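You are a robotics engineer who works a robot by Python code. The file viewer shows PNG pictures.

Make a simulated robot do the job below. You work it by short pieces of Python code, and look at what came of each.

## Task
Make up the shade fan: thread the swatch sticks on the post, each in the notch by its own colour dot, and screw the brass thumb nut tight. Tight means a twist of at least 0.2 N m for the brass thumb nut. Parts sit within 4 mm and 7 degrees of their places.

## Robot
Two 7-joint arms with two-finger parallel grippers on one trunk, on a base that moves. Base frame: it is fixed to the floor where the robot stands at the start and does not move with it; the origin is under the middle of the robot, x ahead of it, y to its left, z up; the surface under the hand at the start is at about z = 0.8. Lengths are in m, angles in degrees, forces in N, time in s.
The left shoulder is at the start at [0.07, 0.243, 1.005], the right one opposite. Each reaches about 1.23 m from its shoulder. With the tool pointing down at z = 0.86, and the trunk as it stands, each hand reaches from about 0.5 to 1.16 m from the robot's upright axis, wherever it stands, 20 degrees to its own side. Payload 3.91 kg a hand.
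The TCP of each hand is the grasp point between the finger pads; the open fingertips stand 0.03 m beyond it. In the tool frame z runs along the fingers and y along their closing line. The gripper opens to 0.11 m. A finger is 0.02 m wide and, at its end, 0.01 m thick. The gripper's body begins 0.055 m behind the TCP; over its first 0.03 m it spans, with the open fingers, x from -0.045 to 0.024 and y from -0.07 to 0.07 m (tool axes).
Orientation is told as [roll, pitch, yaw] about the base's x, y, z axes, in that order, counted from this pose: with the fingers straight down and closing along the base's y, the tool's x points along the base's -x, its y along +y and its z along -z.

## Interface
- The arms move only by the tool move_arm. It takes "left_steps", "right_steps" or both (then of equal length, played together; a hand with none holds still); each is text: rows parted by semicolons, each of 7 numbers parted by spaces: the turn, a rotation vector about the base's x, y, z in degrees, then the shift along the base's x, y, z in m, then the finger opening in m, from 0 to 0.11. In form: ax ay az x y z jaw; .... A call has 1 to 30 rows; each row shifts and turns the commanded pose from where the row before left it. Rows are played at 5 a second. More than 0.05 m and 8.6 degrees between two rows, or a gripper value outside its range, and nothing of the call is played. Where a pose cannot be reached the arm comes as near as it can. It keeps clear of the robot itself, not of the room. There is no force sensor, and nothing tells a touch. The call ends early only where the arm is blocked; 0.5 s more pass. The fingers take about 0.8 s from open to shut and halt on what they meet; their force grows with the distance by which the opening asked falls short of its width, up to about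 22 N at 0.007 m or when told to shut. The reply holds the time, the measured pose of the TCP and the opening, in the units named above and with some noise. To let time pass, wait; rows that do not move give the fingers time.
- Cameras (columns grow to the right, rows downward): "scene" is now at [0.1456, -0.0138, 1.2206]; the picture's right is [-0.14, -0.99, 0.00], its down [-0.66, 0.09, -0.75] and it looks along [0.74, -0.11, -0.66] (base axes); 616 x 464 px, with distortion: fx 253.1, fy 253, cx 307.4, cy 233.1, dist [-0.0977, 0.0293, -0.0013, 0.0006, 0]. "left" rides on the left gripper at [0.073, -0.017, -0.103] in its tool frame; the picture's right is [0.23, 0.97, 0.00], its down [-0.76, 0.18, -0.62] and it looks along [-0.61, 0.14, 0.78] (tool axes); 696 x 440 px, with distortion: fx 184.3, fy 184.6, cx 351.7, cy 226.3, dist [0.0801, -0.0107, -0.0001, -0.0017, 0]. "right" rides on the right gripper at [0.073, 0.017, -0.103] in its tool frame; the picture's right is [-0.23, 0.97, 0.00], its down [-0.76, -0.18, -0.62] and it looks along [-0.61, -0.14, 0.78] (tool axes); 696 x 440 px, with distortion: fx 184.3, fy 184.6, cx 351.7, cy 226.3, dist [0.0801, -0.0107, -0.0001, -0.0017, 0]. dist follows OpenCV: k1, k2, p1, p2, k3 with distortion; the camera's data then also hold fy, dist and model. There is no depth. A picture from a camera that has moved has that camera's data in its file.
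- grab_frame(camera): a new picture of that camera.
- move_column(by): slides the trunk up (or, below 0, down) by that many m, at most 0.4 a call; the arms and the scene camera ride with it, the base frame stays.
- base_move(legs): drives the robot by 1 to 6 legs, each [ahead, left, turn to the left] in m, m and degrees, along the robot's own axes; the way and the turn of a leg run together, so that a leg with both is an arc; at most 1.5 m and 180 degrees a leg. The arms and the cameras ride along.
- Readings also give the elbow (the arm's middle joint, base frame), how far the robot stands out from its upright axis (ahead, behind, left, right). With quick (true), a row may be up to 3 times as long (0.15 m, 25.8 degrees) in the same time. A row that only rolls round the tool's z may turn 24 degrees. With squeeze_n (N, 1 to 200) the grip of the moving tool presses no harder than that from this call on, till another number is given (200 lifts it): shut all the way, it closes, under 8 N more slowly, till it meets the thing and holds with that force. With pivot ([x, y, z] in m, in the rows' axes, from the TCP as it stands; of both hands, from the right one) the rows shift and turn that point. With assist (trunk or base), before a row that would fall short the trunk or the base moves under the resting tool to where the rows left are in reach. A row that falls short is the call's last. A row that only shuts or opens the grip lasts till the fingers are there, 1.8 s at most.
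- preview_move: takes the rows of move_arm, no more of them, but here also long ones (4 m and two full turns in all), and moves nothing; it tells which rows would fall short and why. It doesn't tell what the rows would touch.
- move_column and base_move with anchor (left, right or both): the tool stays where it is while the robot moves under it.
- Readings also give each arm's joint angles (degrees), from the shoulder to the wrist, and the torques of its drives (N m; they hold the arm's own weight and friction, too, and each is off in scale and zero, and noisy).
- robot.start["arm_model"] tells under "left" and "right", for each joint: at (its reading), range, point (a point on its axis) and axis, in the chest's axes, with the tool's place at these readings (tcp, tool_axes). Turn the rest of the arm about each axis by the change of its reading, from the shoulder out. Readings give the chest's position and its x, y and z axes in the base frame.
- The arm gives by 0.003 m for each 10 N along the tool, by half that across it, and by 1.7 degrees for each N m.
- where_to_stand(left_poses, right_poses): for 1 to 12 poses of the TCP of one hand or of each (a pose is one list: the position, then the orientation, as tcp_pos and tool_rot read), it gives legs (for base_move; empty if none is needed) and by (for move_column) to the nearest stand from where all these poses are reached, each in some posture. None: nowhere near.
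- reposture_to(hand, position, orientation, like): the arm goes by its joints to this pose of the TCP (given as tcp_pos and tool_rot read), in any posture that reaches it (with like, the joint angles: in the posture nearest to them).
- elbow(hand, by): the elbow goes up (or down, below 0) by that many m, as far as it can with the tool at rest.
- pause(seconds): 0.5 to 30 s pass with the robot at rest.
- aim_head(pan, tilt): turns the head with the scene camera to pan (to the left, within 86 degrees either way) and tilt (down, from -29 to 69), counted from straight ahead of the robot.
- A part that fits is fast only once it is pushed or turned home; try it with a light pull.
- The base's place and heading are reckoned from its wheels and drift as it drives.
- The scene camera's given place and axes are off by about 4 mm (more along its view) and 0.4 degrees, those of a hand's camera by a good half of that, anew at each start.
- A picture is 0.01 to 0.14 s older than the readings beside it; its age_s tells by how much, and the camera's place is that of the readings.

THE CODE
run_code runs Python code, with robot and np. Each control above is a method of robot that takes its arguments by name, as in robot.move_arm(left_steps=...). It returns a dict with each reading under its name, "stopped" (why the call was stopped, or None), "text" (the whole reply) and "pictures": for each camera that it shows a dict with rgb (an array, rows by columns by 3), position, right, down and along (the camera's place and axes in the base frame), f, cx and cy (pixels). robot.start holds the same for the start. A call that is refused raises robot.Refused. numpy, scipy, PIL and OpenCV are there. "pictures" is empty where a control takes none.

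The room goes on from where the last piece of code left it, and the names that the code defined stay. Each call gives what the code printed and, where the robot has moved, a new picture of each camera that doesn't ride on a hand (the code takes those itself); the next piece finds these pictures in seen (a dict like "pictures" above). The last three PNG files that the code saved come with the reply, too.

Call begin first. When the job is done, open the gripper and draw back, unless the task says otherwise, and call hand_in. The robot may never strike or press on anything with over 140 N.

Request:
begin()

```text
The code runs in /workdir/runs/start0.
t: 0.0
left_tcp_pos: [0.6267, 0.1356, 1.1409]
left_tool_rot: [0.1, 0.0, 0.1]
left_opening: 0.1099
left_joint angles: [102.3, 40.2, -66.0, 111.5, -68.2, 115.2, -101.8]
left_joint torques: [42.82, -1.66, 14.17, -5.56, 0.11, -0.43, 0.0]
left_elbow: [0.4936, 0.565, 1.1128]
right_tcp_pos: [0.7265, -0.3821, 1.137]
right_tool_rot: [-0.1, 0.1, -0.1]
right_opening: 0.11
right_joint angles: [107.3, 56.9, -76.8, 98.3, -75.8, 115.4, -134.3]
right_joint torques: [38.51, -5.46, 14.43, -5.33, -0.05, -0.12, 0.11]
right_elbow: [0.3799, -0.6752, 1.1097]
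trunk travel left (down, up): [-0.45, 0.49]
robot x, y, heading: [0.0012, 0.0021, 0.1]
stands out: [0.794, 0.27, 0.656, 0.767]
chest position: [0.0096, -0.0018, 1.0052]
chest axes: [[1.0, 0.0, -0.0092], [0.0, 1.0, 0.0014], [0.0092, -0.0014, 1.0]]
head pan, tilt: [-8.2, 41.1]
at 0 s; pictures: scene
```

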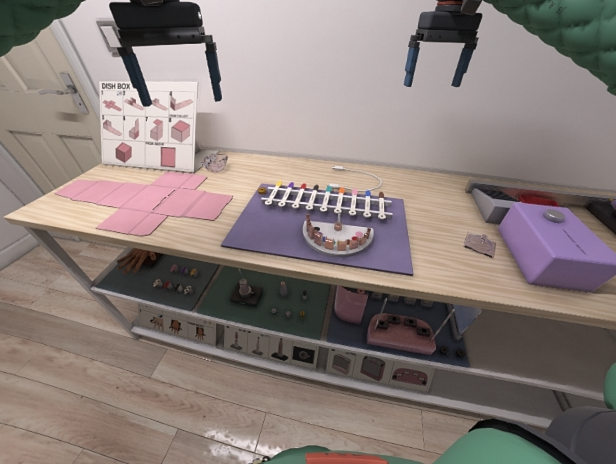

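```python
from PIL import Image
import cv2, json
print(robot.start.keys())
print(robot.start['arm_model'])
p=robot.start['pictures']['scene']
print({k:v for k,v in p.items() if k!='rgb'})
Image.fromarray(p['rgb'][160:290,210:430]).resize((1320,780),Image.LANCZOS).save('a.png')
for c in ['left','right']:
    r=robot.grab_frame(camera=c)
    q=r['pictures'][c]
    print({k:v for k,v in q.items() if k!='rgb'})
    Image.fromarray(q['rgb']).resize((1392,880),Image.LANCZOS).save(c+'.png')
```

```text
dict_keys(['stopped', 'text', 't', 'left_tcp_pos', 'left_tool_rot', 'left_opening', 'left_joint angles', 'left_joint torques', 'left_elbow', 'right_tcp_pos', 'right_tool_rot', 'right_opening', 'right_joint angles', 'right_joint torques', 'right_elbow', 'trunk travel left (down, up)', 'robot x, y, heading', 'stands out', 'chest position', 'chest axes', 'head pan, tilt', 'pictures', 'arm_model'])
{'left': {'at': [102.3, 40.24, -65.98, 111.53, -68.19, 115.19, -101.77], 'range': [[-66.0, 170.0], [-23.0, 147.0], [-147.0, 147.0], [2.0, 144.0], [-164.0, 164.0], [-115.0, 115.0], [-172.0, 172.0]], 'point': [[0.0607, 0.1573, 0.0011], [0.0607, 0.2439, 0.001], [0.1815, 0.3487, 0.0283], [0.4812, 0.5675, 0.1118], [0.5419, 0.4389, 0.1935], [0.6023, 0.1385, 0.3395], [0.6033, 0.1384, 0.2845]], 'axis': [[0.0, -1.0, 0.0014], [-0.2221, 0.0013, 0.975], [-0.7443, -0.6462, -0.1686], [0.4592, -0.3118, -0.8318], [-0.1779, 0.8851, -0.43], [0.9786, 0.2049, 0.0169], [-0.0175, 0.0014, 0.9998]], 'slides': [False, False, False, False, False, False, False], 'tcp': [0.6057, 0.1382, 0.1495], 'tool_axes': [[-0.9998, -0.0009, -0.0175], [-0.0009, 1.0, -0.0014], [0.0175, -0.0014, -0.9998]]}, 'right': {'at': [107.33, 56.88, -76.77, 98.29, -75.8, 115.37, -134.31], 'range': [[-66.0, 170.0], [-23.0, 147.0], [-147.0, 147.0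], [2.0, 144.0], [-164.0, 164.0], [-115.0, 115.0], [-172.0, 172.0]], 'point': [[0.0607, -0.1545, 0.0015], [0.0607, -0.2411, 0.0016], [0.1451, -0.377, 0.029], [0.3681, -0.6742, 0.1102], [0.4906, -0.5986, 0.1889], [0.7022, -0.3788, 0.3375], [0.7032, -0.3789, 0.2825]], 'axis': [[0.0, -1.0, 0.0014], [0.3067, -0.0013, -0.9518], [0.52, -0.8373, 0.1687], [-0.481, -0.1239, 0.8679], [0.6235, 0.6476, 0.438], [-0.7155, 0.6985, -0.0142], [0.0176, -0.0023, -0.9998]], 'slides': [False, False, False, False, False, False, False], 'tcp': [0.7056, -0.3792, 0.1476], 'tool_axes': [[-0.9998, -0.0001, -0.0176], [0.0, 1.0, -0.0023], [0.0176, -0.0023, -0.9998]]}}
{'position': array([ 0.1456, -0.0138,  1.2206]), 'right': array([-0.1428, -0.9898,  0.    ]), 'down': array([-0.6576,  0.0949, -0.7474]), 'along': array([ 0.7397, -0.1067, -0.6644]), 'f': 253.1, 'cx': 307.4, 'cy': 233.1, 'fy': 253.0, 'dist': array([-0.0977,  0.0293, -0.0013,  0.0006,  0.    ]), 'model': 'radial', 'age_s': 0.036}
{'position': array([0.5551, 0.1161, 1.2456]), 'right': array([-2.277e-01,  9.737e-01,  7.000e-04]), 'down': array([0.762 , 0.1776, 0.6228]), 'along': array([ 0.6063,  0.1424, -0.7825]), 'f': 184.3, 'cx': 351.7, 'cy': 226.3, 'fy': 184.6, 'dist': array([ 0.0801, -0.0107, -0.0001, -0.0017,  0.    ]), 'model': 'radial', 'age_s': 0.03}
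{'position': array([ 0.651 , -0.3655,  1.2405]), 'right': array([2.289e-01, 9.735e-01, 5.000e-04]), 'down': array([ 0.7616, -0.1795,  0.6226]), 'along': array([ 0.6062, -0.1421, -0.7825]), 'f': 184.3, 'cx': 351.7, 'cy': 226.3, 'fy': 184.6, 'dist': array([ 0.0801, -0.0107, -0.0001, -0.0017,  0.    ]), 'model': 'radial', 'age_s': 0.031}
at 0 s; pictures: a.png, left.png, right.png
```

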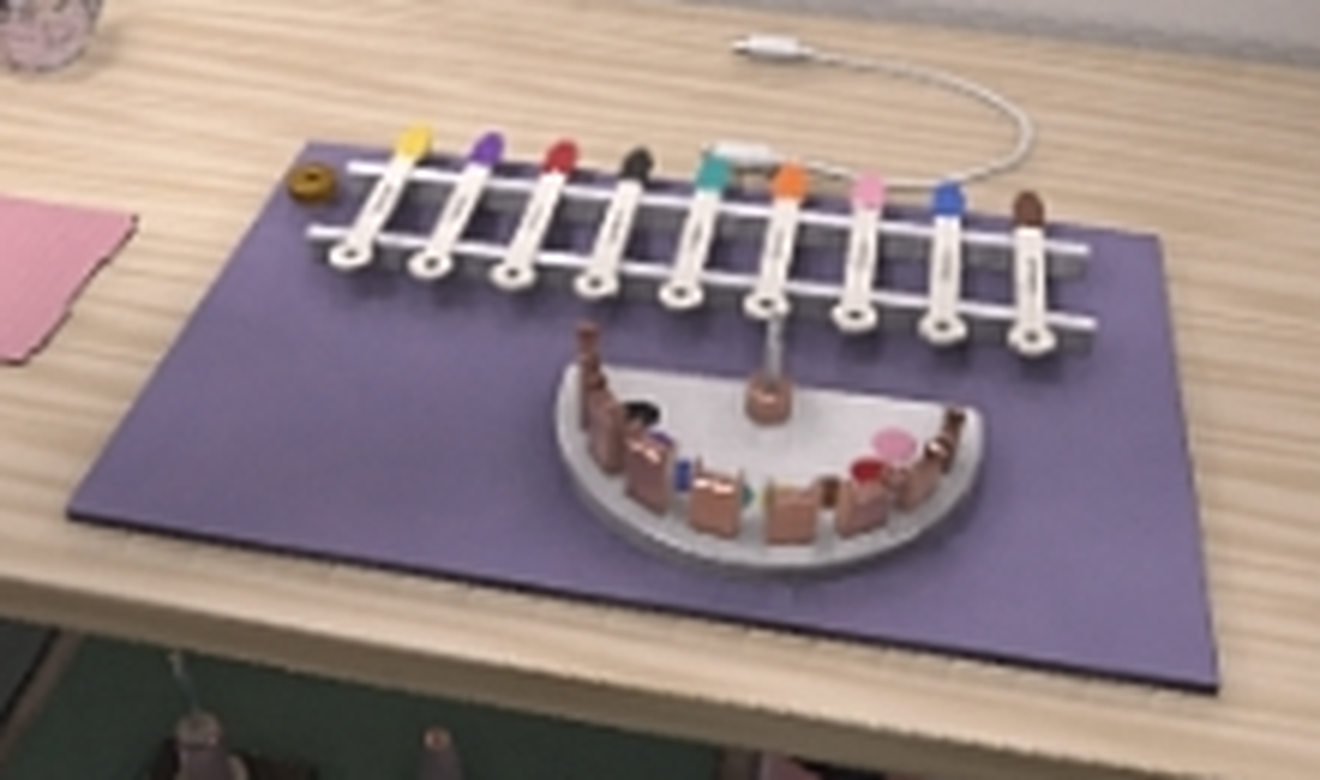

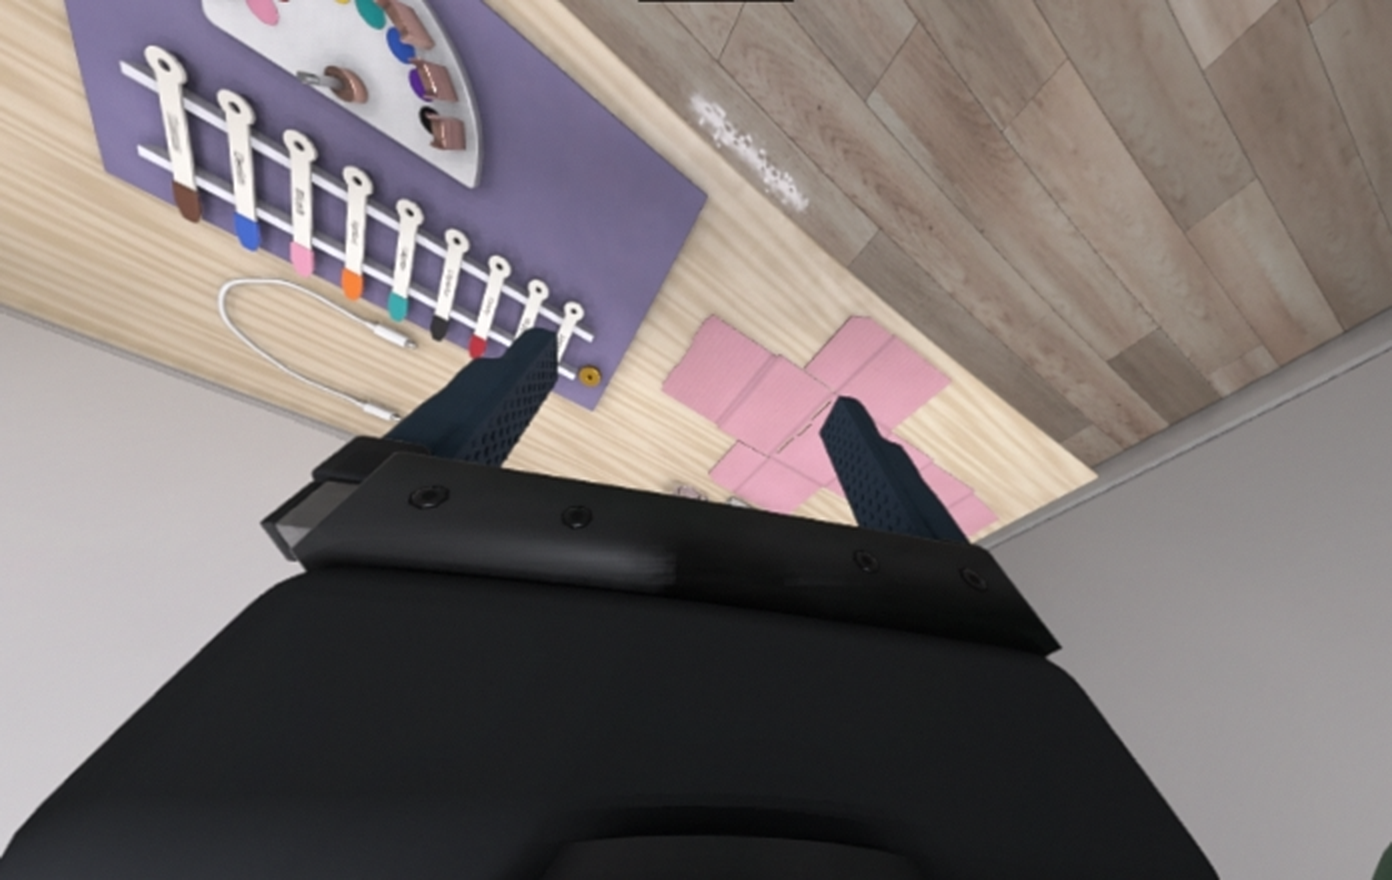

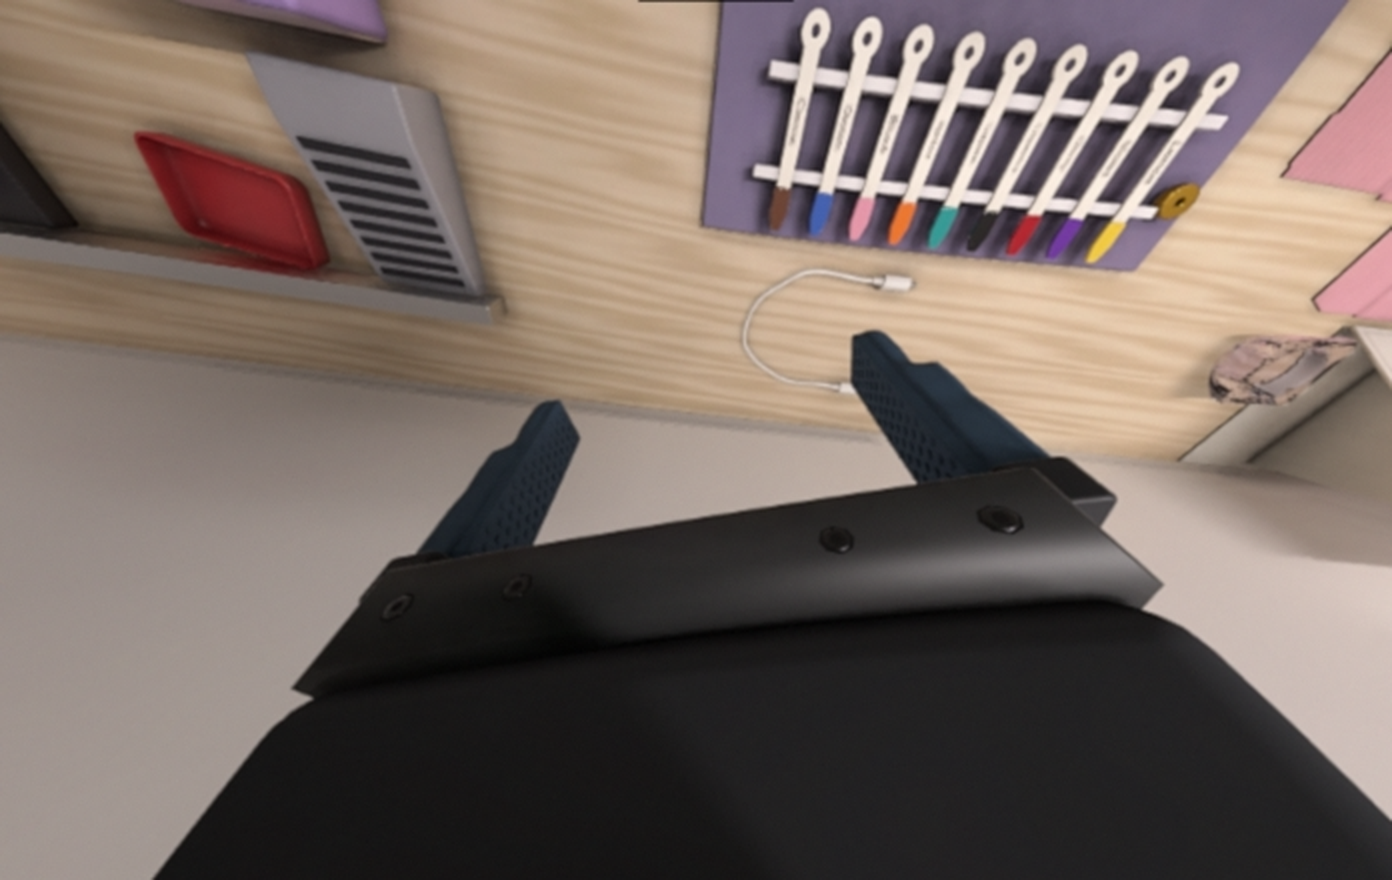

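```python
from scipy.spatial.transform import Rotation as Rot
import time, pickle
R0=np.diag([-1.,1,-1])
def rpy2R(rpy): return Rot.from_euler('xyz',rpy,degrees=True).as_matrix()@R0
def R2rpy(R): return Rot.from_matrix(R@R0.T).as_euler('xyz',degrees=True)
def camR(p):
    M=np.array([p['right'],p['down'],p['along']],float)
    U,S,Vt=np.linalg.svd(M); return U@Vt
def Kmat(p): return np.array([[p['f'],0,p['cx']],[0,p['fy'],p['cy']],[0,0,1.]])
def ray(p,uv):
    uv=np.array(uv,float).reshape(-1,1,2)
    n=cv2.undistortPointsIter(uv,Kmat(p),np.array(p['dist'],float),None,None,(cv2.TERM_CRITERIA_COUNT|cv2.TERM_CRITERIA_EPS,100,1e-9)).reshape(-1,2)
    d=np.c_[n,np.ones(len(n))]@camR(p)
    return d/np.linalg.norm(d,axis=1,keepdims=True)
def onz(p,uv,z):
    d=ray(p,uv); o=np.array(p['position'])
    return o+d*((z-o[2])/d[:,2:3])
def proj(p,X):
    X=np.array(X,float).reshape(-1,3)
    c=(X-np.array(p['position']))@camR(p).T
    x=c[:,0]/c[:,2]; y=c[:,1]/c[:,2]
    k1,k2,p1,p2,k3=p['dist']
    r2=x*x+y*y; f=1+k1*r2+k2*r2*r2+k3*r2**3
    xd=x*f+2*p1*x*y+p2*(r2+2*x*x); yd=y*f+p1*(r2+2*y*y)+2*p2*x*y
    return np.c_[p['f']*xd+p['cx'],p['fy']*yd+p['cy']]
def tri(obs):
    A=np.zeros((3,3)); b=np.zeros(3)
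    for p,uv in obs:
        d=ray(p,uv)[0]; M=np.eye(3)-np.outer(d,d); A+=M; b+=M@np.array(p['position'])
    X=np.linalg.solve(A,b)
    return X,[np.round(proj(p,X)[0]-np.array(uv),1) for p,uv in obs]
np.set_printoptions(precision=4,suppress=True,linewidth=160)
S0=robot.start['pictures']['scene']
L0=robot.grab_frame(camera='left')['pictures']['left']
Rr0=robot.grab_frame(camera='right')['pictures']['right']
def sc(u,v): return (210+(u+.5)/6-.5,160+(v+.5)/6-.5)
def h2(u,v): return ((u+.5)/2-.5,(v+.5)/2-.5)
print('nut',tri([(S0,sc(312,180)),(L0,h2(590,376)),(Rr0,h2(1180,201))]))
print('brown hole',tri([(S0,sc(1032,336)),(L0,h2(164,64)),(Rr0,h2(815,30))]))
print('yellow hole',tri([(S0,sc(349,253)),(L0,h2(574,311)),(Rr0,h2(1220,80))]))
print('brown tip',tri([(S0,sc(1028,192)),(L0,h2(193,220)),(Rr0,h2(776,230))]))
print('mat corner',tri([(S0,sc(1160,236)),(L0,h2(105,171)),(Rr0,h2(703,226))]))
print('mat corner',tri([(S0,sc(307,143)),(L0,h2(594,409)),(Rr0,h2(1137,270))]))
print('post collar',tri([(S0,sc(770,388)),(L0,h2(340,83))]))
print('post top',tri([(S0,sc(776,310)),(L0,h2(300,78))]))
```

```text
nut (array([0.7939, 0.0282, 0.8264]), [array([ 0. , -0.1]), array([0.1, 0.1]), array([-0.1, -0.2])])
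brown hole (array([ 0.6139, -0.272 ,  0.8323]), [array([0.8, 0.7]), array([-1.3, -0.3]), array([1.8, 1.2])])
yellow hole (array([0.7154, 0.0106, 0.8336]), [array([0.3, 0.3]), array([-0.1, -0.3]), array([1. , 0.7])])
brown tip (array([ 0.7235, -0.3109,  0.8311]), [array([0.3, 0.6]), array([-0.8,  0.6]), array([ 0.8, -0. ])])
mat corner (array([ 0.7073, -0.3774,  0.8117]), [array([0.6, 0.4]), array([-0.3,  0.4]), array([0.9, 0.2])])
mat corner (array([0.8521, 0.0321, 0.813 ]), [array([0., 0.]), array([-0. ,  0.7]), array([-0.2, -0.9])])
post collar (array([ 0.5906, -0.1508,  0.8397]), [array([ 0., -0.]), array([0., 0.])])
post top (array([ 0.5918, -0.1503,  0.8769]), [array([-0.,  0.]), array([-0.1, -0. ])])
at 0 s; pictures: none, as the robot has not moved
```

```python
ST={'last':robot.start}
CMD={h:{'p':np.array(robot.start[h+'_tcp_pos']),'R':rpy2R(robot.start[h+'_tool_rot']),'j':0.11} for h in ['left','right']}
def rows_to(h,p=None,R=None,j=None,step=0.03,astep=7.,n=None,frm=None):
    c=frm or CMD[h]
    p=c['p'] if p is None else np.array(p,float); R=c['R'] if R is None else R; j=c['j'] if j is None else j
    d=p-c['p']; rv=Rot.from_matrix(R@c['R'].T).as_rotvec(degrees=True)
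    if n is None: n=int(max(1,np.ceil(np.linalg.norm(d)/step),np.ceil(np.linalg.norm(rv)/astep)))
    return [list(rv/n)+list(d/n)+[j] for _ in range(n)],{'p':p,'R':R,'j':j}
def fmt(rows): return '; '.join(' '.join('%.6f'%x for x in r) for r in rows)
def show(r,h):
    print('t',r['t'],h,np.array(r[h+'_tcp_pos']),r[h+'_tool_rot'],'open',r[h+'_opening'],'q',r[h+'_joint angles'],'stopped',r['stopped'])
def play(h,rows,verbose=True,**kw):
    for i in range(0,len(rows),30):
        r=robot.move_arm(**{h+'_steps':fmt(rows[i:i+30])},**kw); ST['last']=r
        if r['stopped']:
            print(r['text']); CMD[h]['p']=np.array(r[h+'_tcp_pos']); CMD[h]['R']=rpy2R(r[h+'_tool_rot'])
            raise RuntimeError('stopped: '+str(r['stopped']))
    if verbose: show(r,h)
    return r
def go(h,p=None,R=None,j=None,step=0.03,astep=7.,n=None,verbose=True,**kw):
    rows,new=rows_to(h,p,R,j,step,astep,n)
    CMD[h]['j']=new['j']
    r=play(h,rows,verbose,**kw); CMD[h]=new
    return r
def prev(h,p=None,R=None,j=None):
    rows,new=rows_to(h,p,R,j,0.05,8.5)
    print(robot.preview_move(**{h+'_steps':fmt(rows[:30])})['text'])
SH=[]
def snap(c):
    r=robot.grab_frame(camera=c); p=r['pictures'][c]; p['cam']=c; p['id']=len(SH)
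    for h in ['left','right']:
        if h+'_tcp_pos' in r:
            p[h+'_p']=np.array(r[h+'_tcp_pos']); p[h+'_R']=rpy2R(r[h+'_tool_rot']); p[h+'_j']=r[h+'_opening']; p[h+'_cmd']=dict(CMD[h])
    SH.append(p); return p
def save(p,name,box=None,s=2):
    im=p['rgb'] if isinstance(p,dict) else p
    if box is not None: im=im[box[1]:box[3],box[0]:box[2]]
    Image.fromarray(im).resize((int(im.shape[1]*s),int(im.shape[0]*s)),Image.BICUBIC).save(name)
r=robot.grab_frame(camera='left'); print(r['text'])
prev('left',[0.60,-0.10,0.97],rpy2R([0,0,-20]))
prev('left',[0.55,-0.10,0.97],rpy2R([0,0,-20]))
prev('right',[0.55,-0.10,0.97],rpy2R([0,0,-20]))
```

```text
taken
every row is in reach
every row is in reach
every row is in reach
at 0 s; pictures: scene
```

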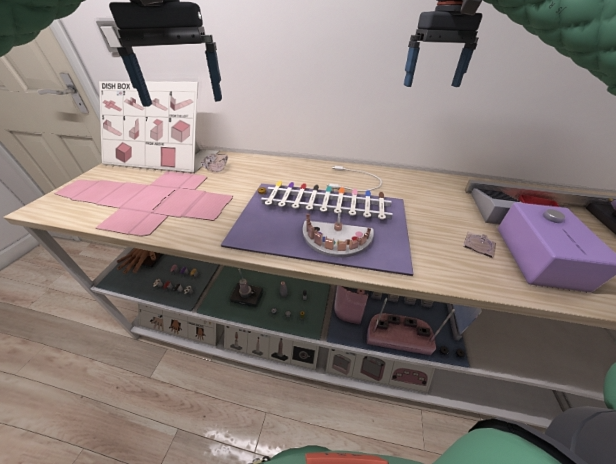

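```python
print(r.keys())
def snap(c):
    r=robot.grab_frame(camera=c); p=r['pictures'][c]; p['cam']=c; p['id']=len(SH)
    l=ST['last']
    for h in ['left','right']:
        p[h+'_p']=np.array(l[h+'_tcp_pos']); p[h+'_R']=rpy2R(l[h+'_tool_rot']); p[h+'_j']=l[h+'_opening']; p[h+'_cmd']=dict(CMD[h])
    SH.append(p); return p
r=go('left',[0.55,-0.12,0.96],rpy2R([0,0,-20]))
print(r['text'])
p=snap('left'); save(p,'a.png')
```

```text
dict_keys(['stopped', 'text', 'taken', 'pictures'])
t 3.3 left [ 0.5502 -0.1199  0.9621] [-0.1, 0.4, -19.9] open 0.1099 q [104.5, 18.9, -86.3, 116.5, -74.2, 91.2, -101.6] stopped None
t: 3.3
left_tcp_pos: [0.5502, -0.1199, 0.9621]
left_tool_rot: [-0.1, 0.4, -19.9]
left_opening: 0.1099
left_joint angles: [104.5, 18.9, -86.3, 116.5, -74.2, 91.2, -101.6]
left_joint torques: [46.29, 3.5, 16.32, -3.98, 0.24, -0.35, -0.11]
left_elbow: [0.5737, 0.3837, 1.1378]
right_tcp_pos: [0.7262, -0.3823, 1.1367]
right_tool_rot: [0.0, 0.1, -0.1]
right_opening: 0.11
right_joint angles: [107.5, 56.7, -76.7, 98.2, -75.6, 115.6, -134.1]
right_joint torques: [38.92, -6.19, 14.56, -4.83, 0.04, -0.06, 0.13]
right_elbow: [0.3775, -0.6749, 1.1065]
left joints allow a turn about the tool's z of: [70.0, -340.0]
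trunk travel left (down, up): [-0.45, 0.49]
robot x, y, heading: [0.0012, 0.0021, 0.1]
stands out: [0.794, 0.27, 0.449, 0.768]
chest position: [0.008, -0.0033, 1.0024]
chest axes: [[1.0, -0.0001, -0.0095], [0.0002, 1.0, 0.0032], [0.0095, -0.0032, 0.9999]]
head pan, tilt: [-8.2, 41.1]
at 3 s; pictures: scene, a.png
```

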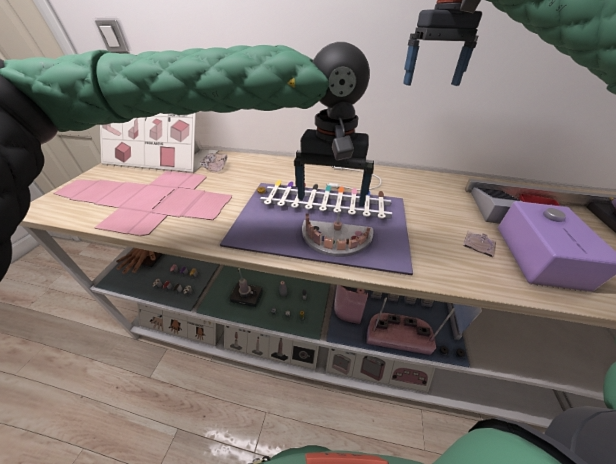

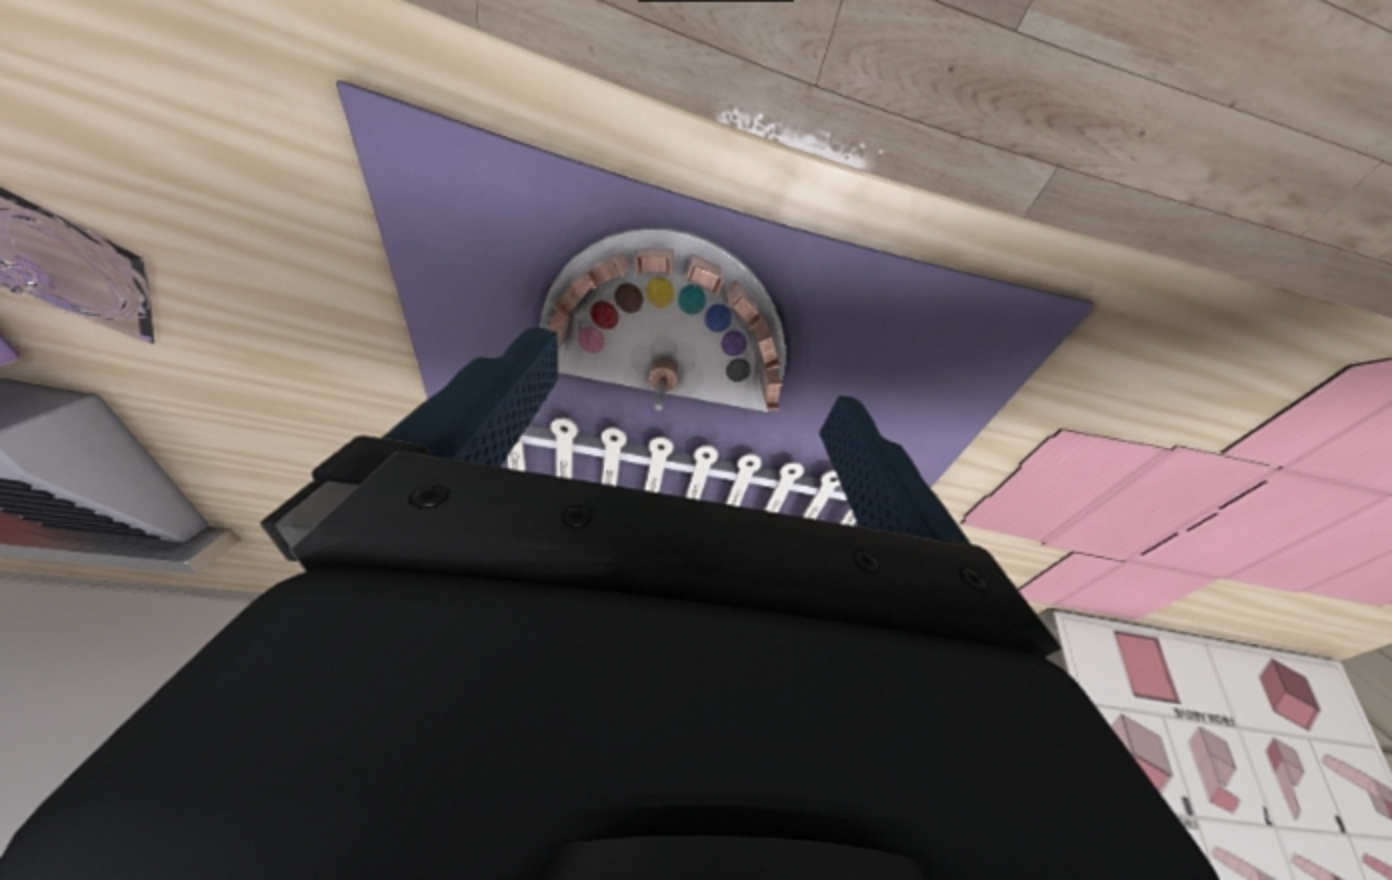

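```python
save(p,'a.png',(260,100,410,230),8)
r=go('left',[0.60,-0.14,0.925],rpy2R([0,0,-20]))
p=snap('left'); save(p,'b.png',(220,30,460,230),5)
r=go('left',[0.65,-0.15,0.925],rpy2R([0,0,-20]))
p=snap('left'); save(p,'c.png',(200,0,480,230),5)
```

```text
t 4.5 left [ 0.599  -0.138   0.9261] [-0.1, 0.4, -19.9] open 0.1099 q [102.1, 17.0, -89.1, 110.7, -77.8, 89.9, -106.0] stopped None
t 5.4 left [ 0.6494 -0.1503  0.9266] [0.1, 0.0, -20.3] open 0.1099 q [101.6, 15.6, -89.8, 104.1, -78.8, 90.4, -111.7] stopped None
at 5 s; pictures: scene, a.png, b.png, c.png
```

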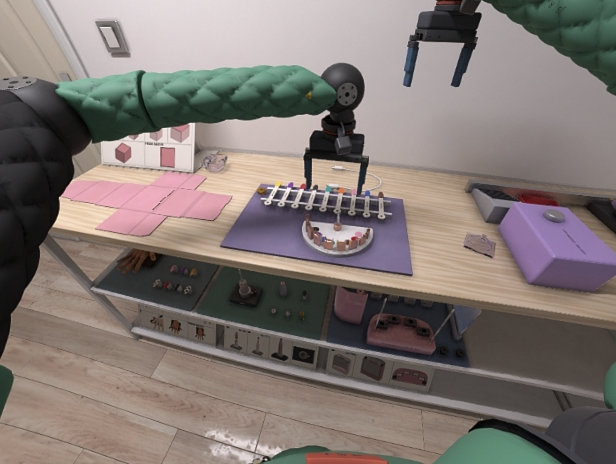

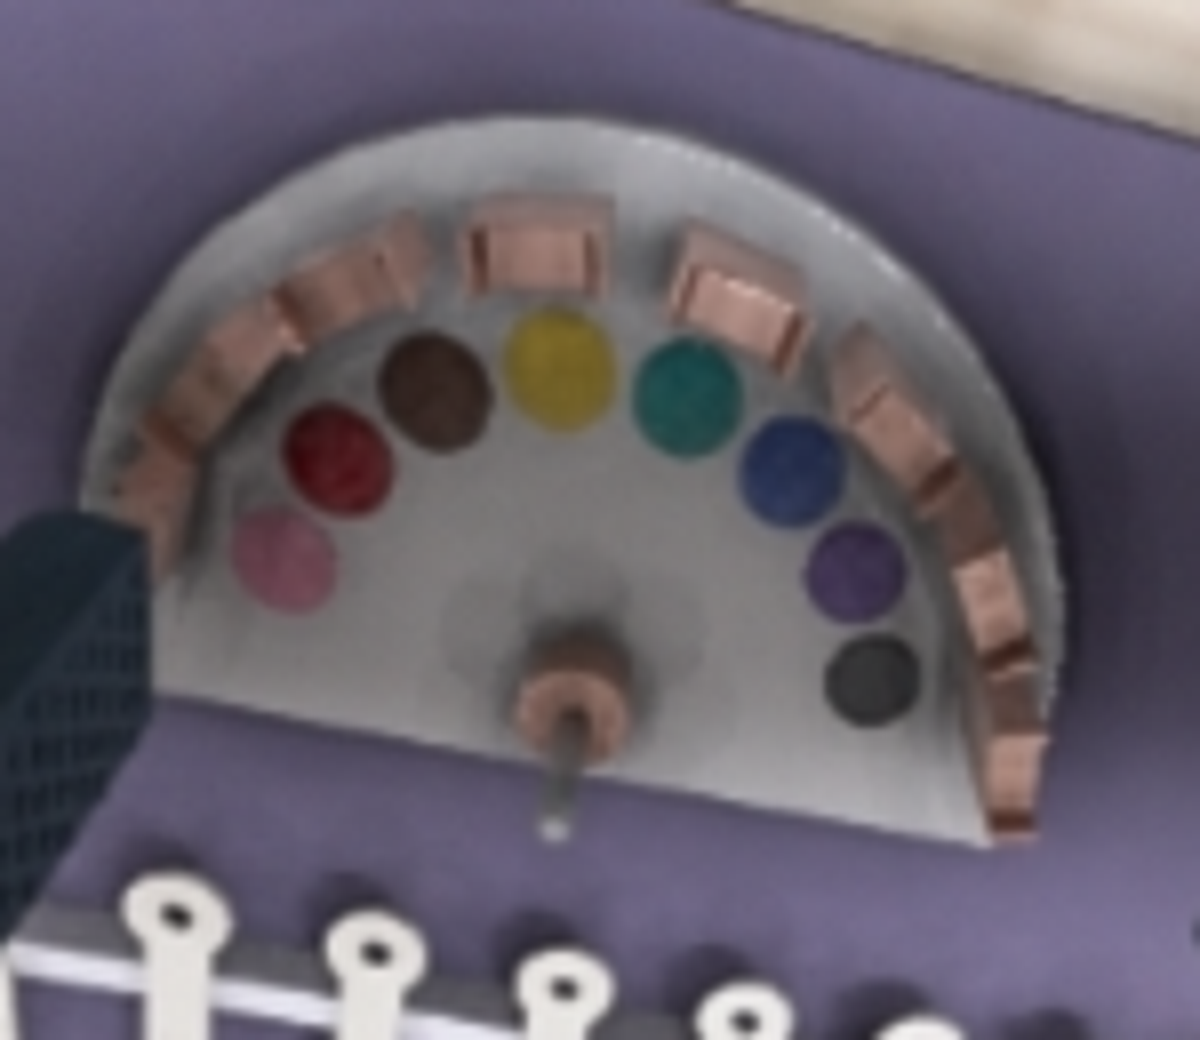

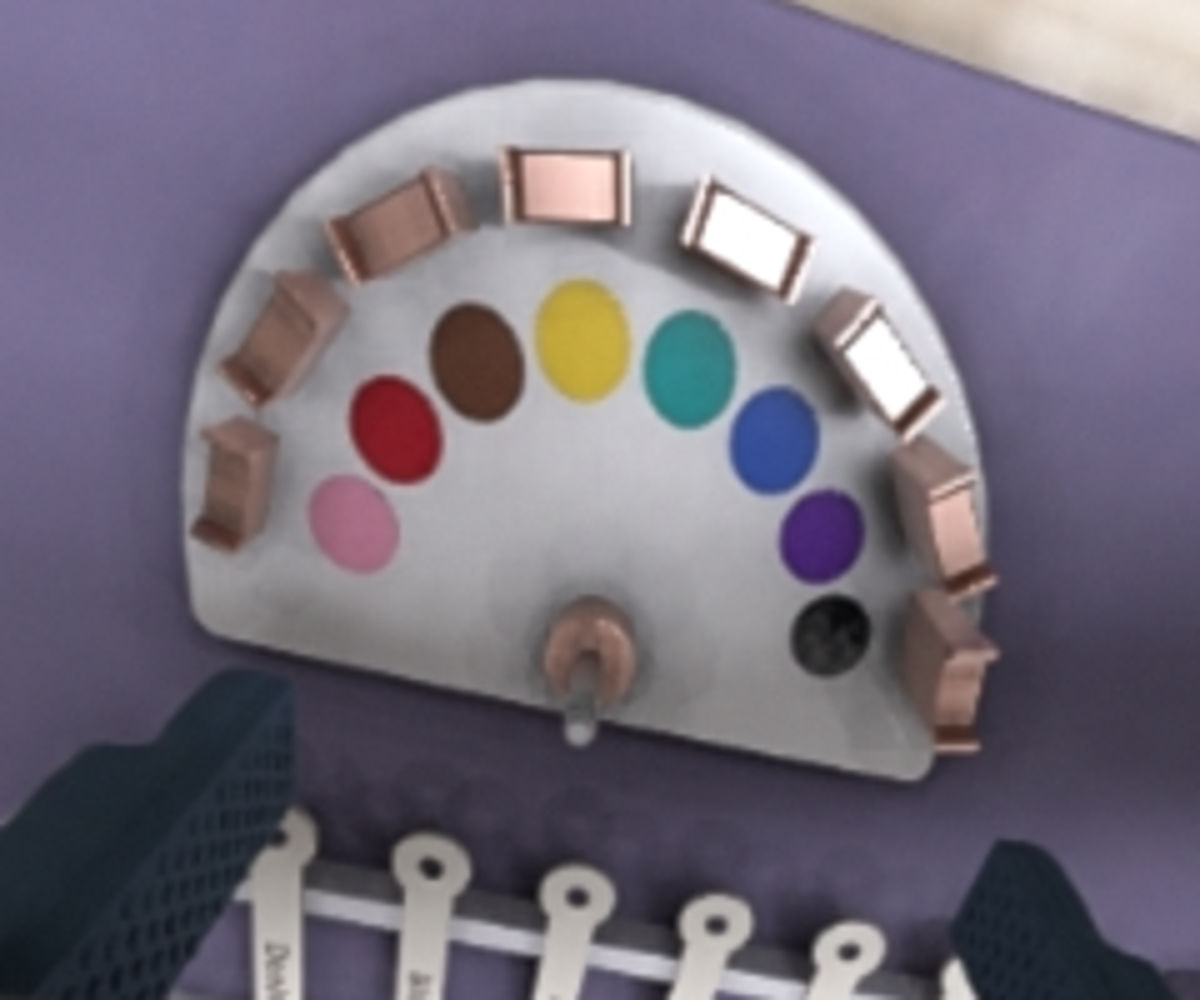

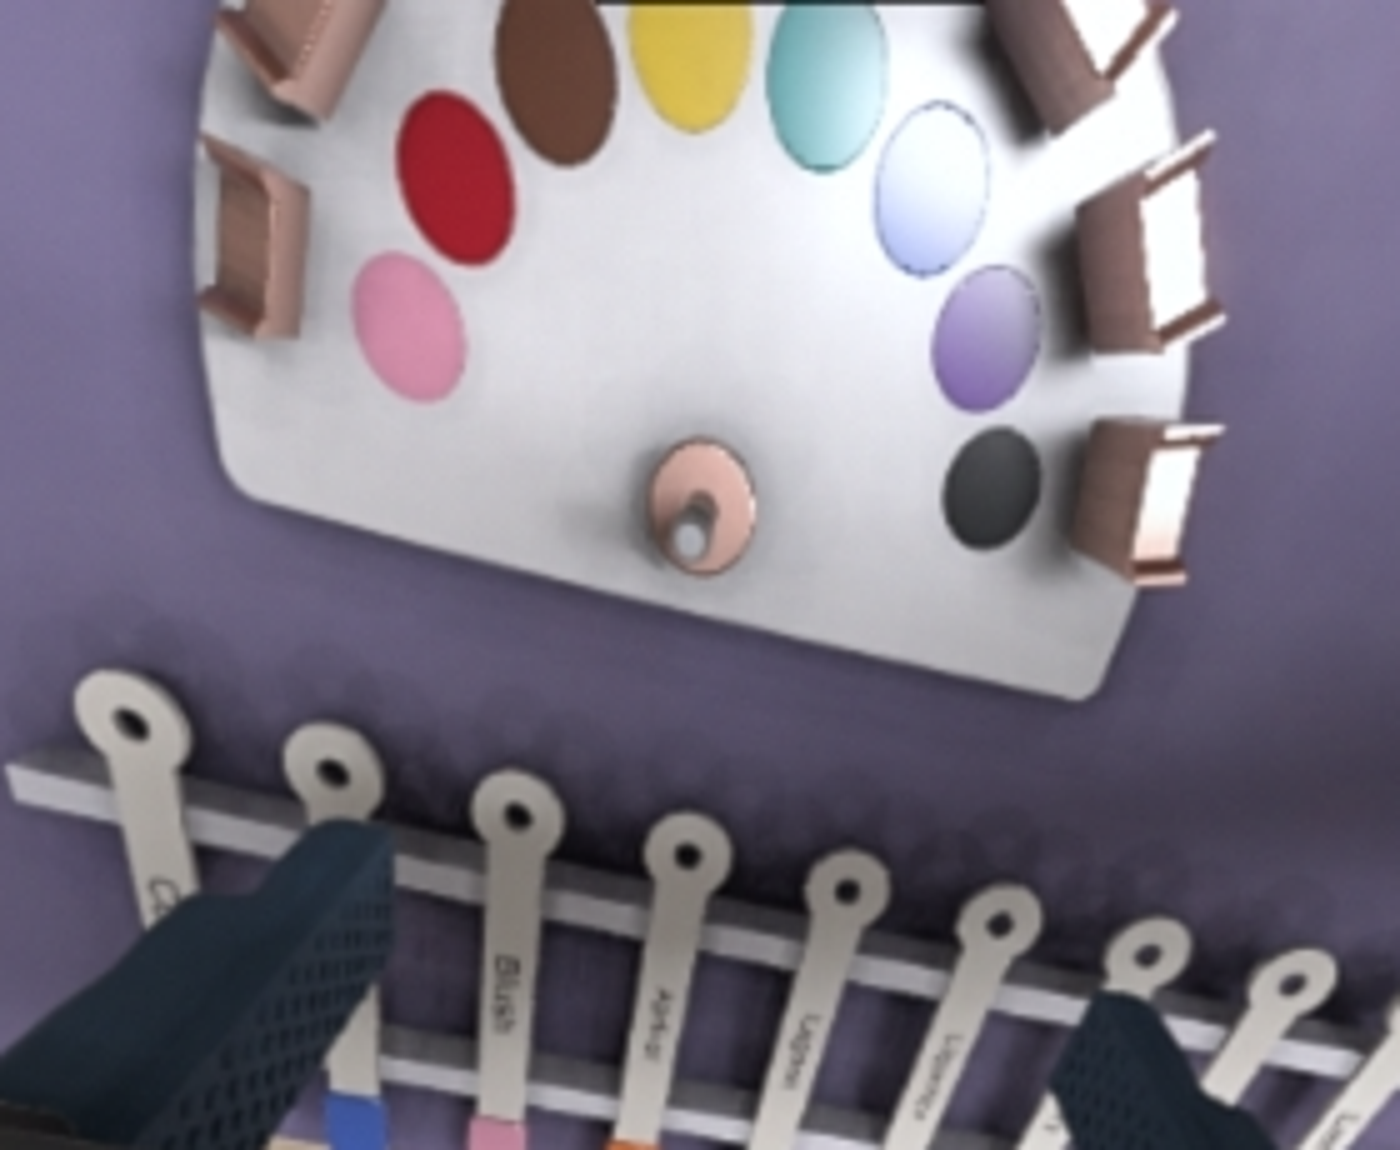

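```python
P=[];Q=[];C=[]
for i in range(6):
    r=robot.pause(seconds=0.5); ST['last']=r
    P.append(r['left_tcp_pos']);Q.append(r['left_tool_rot'])
    q=robot.grab_frame(camera='left')['pictures']['left']; C.append(np.r_[q['position'],q['along']])
print(np.array(P),np.array(Q),np.array(C),sep='\n')
r=go('left',[0.72,-0.19,0.925],rpy2R([0,0,-20]))
p=snap('left'); save(p,'a.png',(100,0,600,260),2.8)
r=go('left',[0.775,-0.04,0.925],rpy2R([0,0,-20]))
p=snap('left'); save(p,'b.png',(100,0,600,260),2.8)
```

```text
[[ 0.6495 -0.1505  0.9268]
 [ 0.6494 -0.1504  0.9269]
 [ 0.6494 -0.1504  0.9269]
 [ 0.6494 -0.1504  0.9269]
 [ 0.6494 -0.1504  0.9269]
 [ 0.6494 -0.1504  0.9269]]
[[  0.1  -0.1 -20.3]
 [  0.1  -0.1 -20.3]
 [  0.1  -0.1 -20.3]
 [  0.1  -0.1 -20.3]
 [  0.1  -0.1 -20.3]
 [  0.1  -0.1 -20.3]]
[[ 0.5746 -0.1418  1.0303  0.6199 -0.0769 -0.7809]
 [ 0.5745 -0.1417  1.0304  0.62   -0.0769 -0.7808]
 [ 0.5745 -0.1417  1.0304  0.6199 -0.0769 -0.7809]
 [ 0.5745 -0.1417  1.0304  0.6199 -0.0769 -0.7809]
 [ 0.5745 -0.1417  1.0304  0.6199 -0.0769 -0.7809]
 [ 0.5745 -0.1417  1.0304  0.6199 -0.0769 -0.7809]]
t 9.6 left [ 0.7185 -0.1905  0.9273] [0.0, 0.0, -20.3] open 0.1099 q [100.7, 10.2, -90.0, 91.8, -79.9, 91.4, -118.6] stopped None
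t 11.5 left [ 0.7729 -0.0396  0.9276] [0.1, -0.1, -20.3] open 0.1099 q [100.8, 23.6, -91.0, 95.2, -80.3, 92.1, -128.6] stopped None
at 12 s; pictures: scene, a.png, b.png
```

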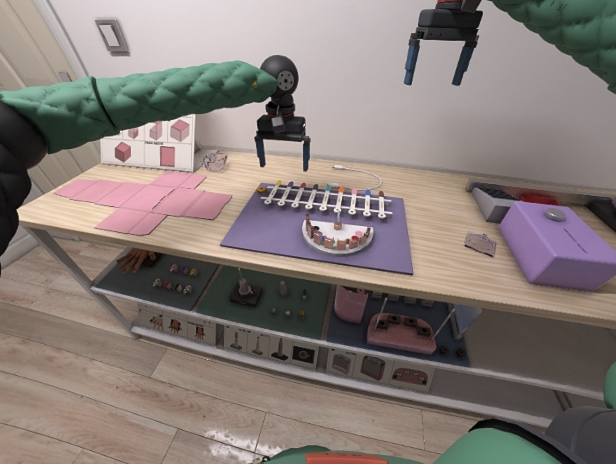

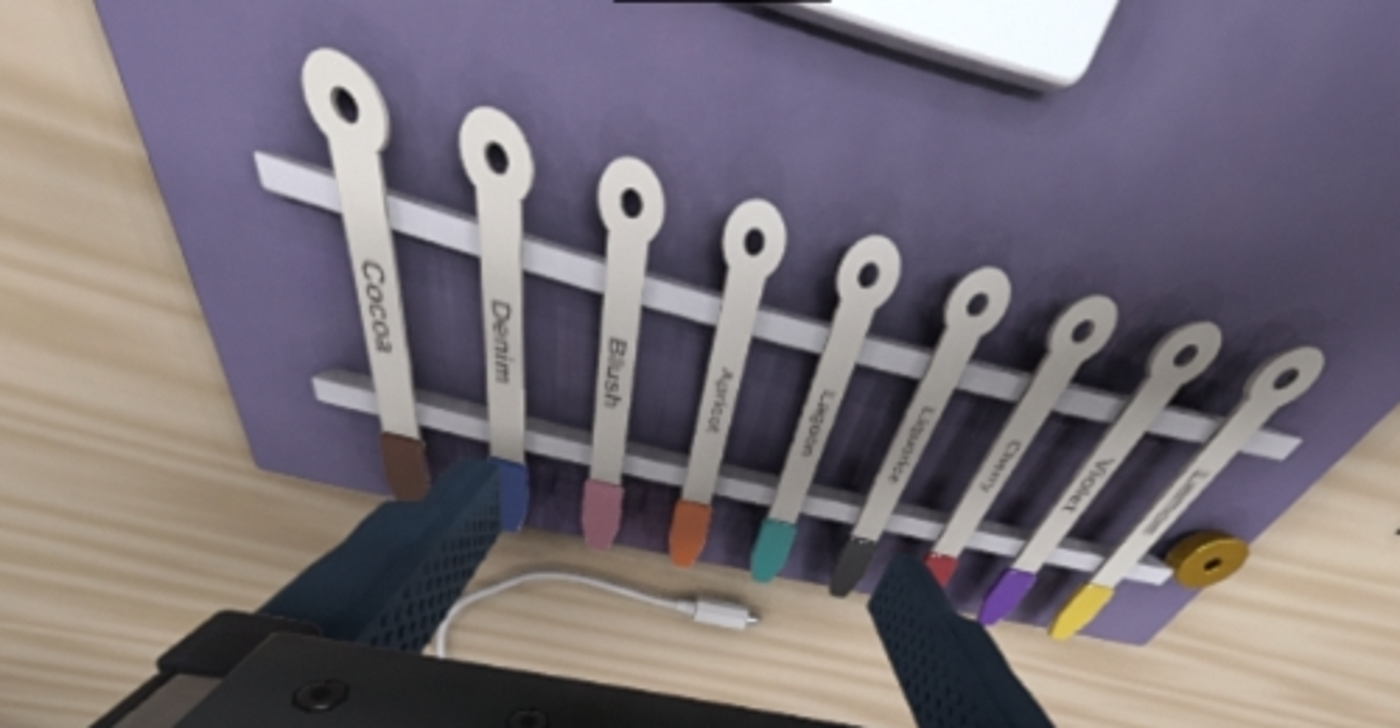

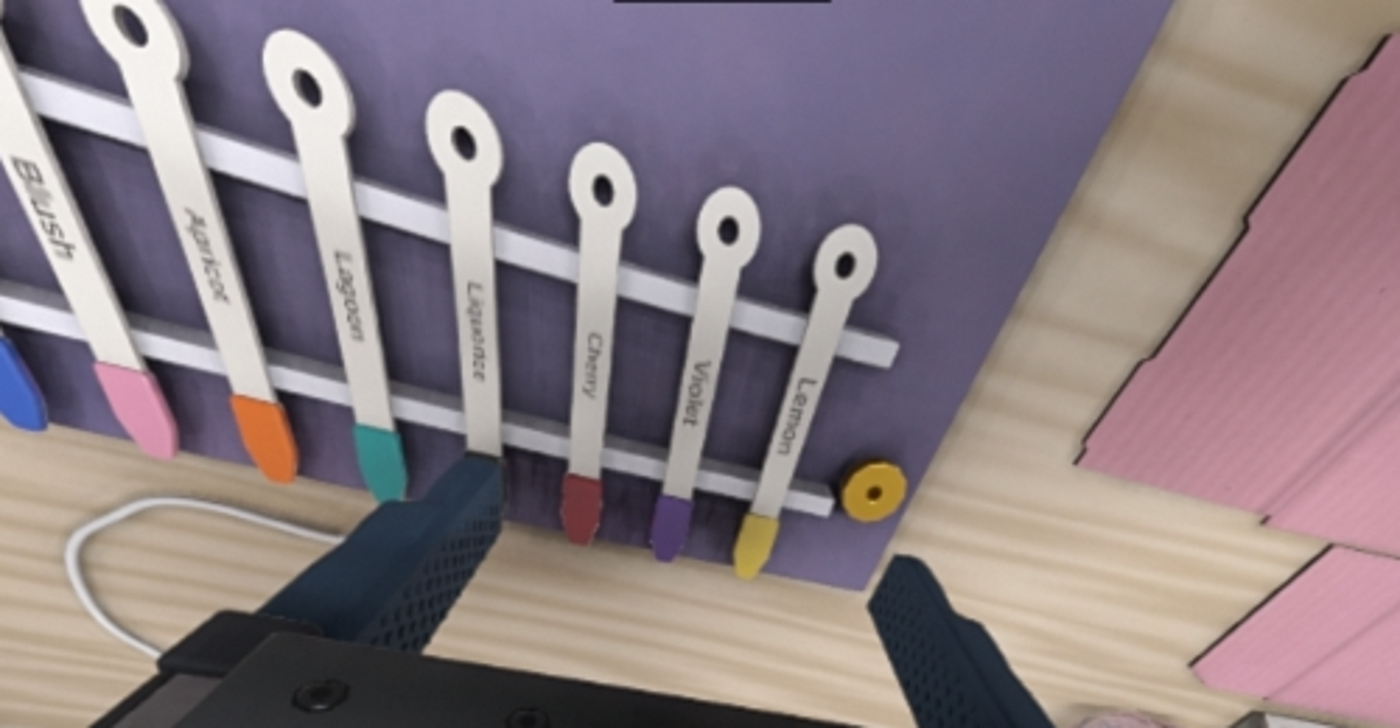

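```python
r=go('left',[0.83,0.02,0.89],rpy2R([0,0,-20]))
p=snap('left'); u=proj(p,[0.7939,0.0282,0.8264])[0].astype(int); save(p,'a.png',(u[0]-50,u[1]-45,u[0]+50,u[1]+45),10)
r=go('left',[0.75,0.03,0.885],rpy2R([0,0,-20]))
p=snap('left'); u=proj(p,[0.7939,0.0282,0.8264])[0].astype(int); save(p,'b.png',(u[0]-50,u[1]-45,u[0]+50,u[1]+45),10)
r=go('left',[0.75,0.03,0.93],rpy2R([0,0,-20]))
r=go('left',[0.62,-0.12,0.93],rpy2R([0,0,30]))
p=snap('left')
r=go('left',[0.59,-0.11,0.93],rpy2R([0,0,90]))
p=snap('left'); save(p,'c.png',(100,0,600,260),2.8)
```

```text
t 12.7 left [0.8286 0.0209 0.8909] [0.0, 0.0, -20.3] open 0.1099 q [98.2, 26.9, -92.2, 90.8, -83.1, 91.1, -136.5] stopped None
t 13.7 left [0.7483 0.0303 0.8872] [0.2, -0.3, -20.4] open 0.1099 q [98.0, 31.7, -91.9, 103.4, -83.5, 90.4, -128.6] stopped None
t 14.6 left [0.749  0.031  0.9313] [0.1, 0.0, -20.4] open 0.1099 q [100.2, 31.4, -89.9, 102.5, -80.9, 93.1, -129.0] stopped None
t 16.6 left [ 0.6202 -0.1206  0.9337] [0.3, 0.1, 29.9] open 0.1099 q [104.3, 18.9, -91.7, 109.9, -76.8, 88.2, -59.6] stopped None
t 18.8 left [ 0.5899 -0.109   0.9324] [0.1, -0.3, 89.8] open 0.1099 q [108.9, 19.8, -95.9, 114.0, -73.8, 83.7, 2.2] stopped None
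at 19 s; pictures: scene, a.png, b.png, c.png
```

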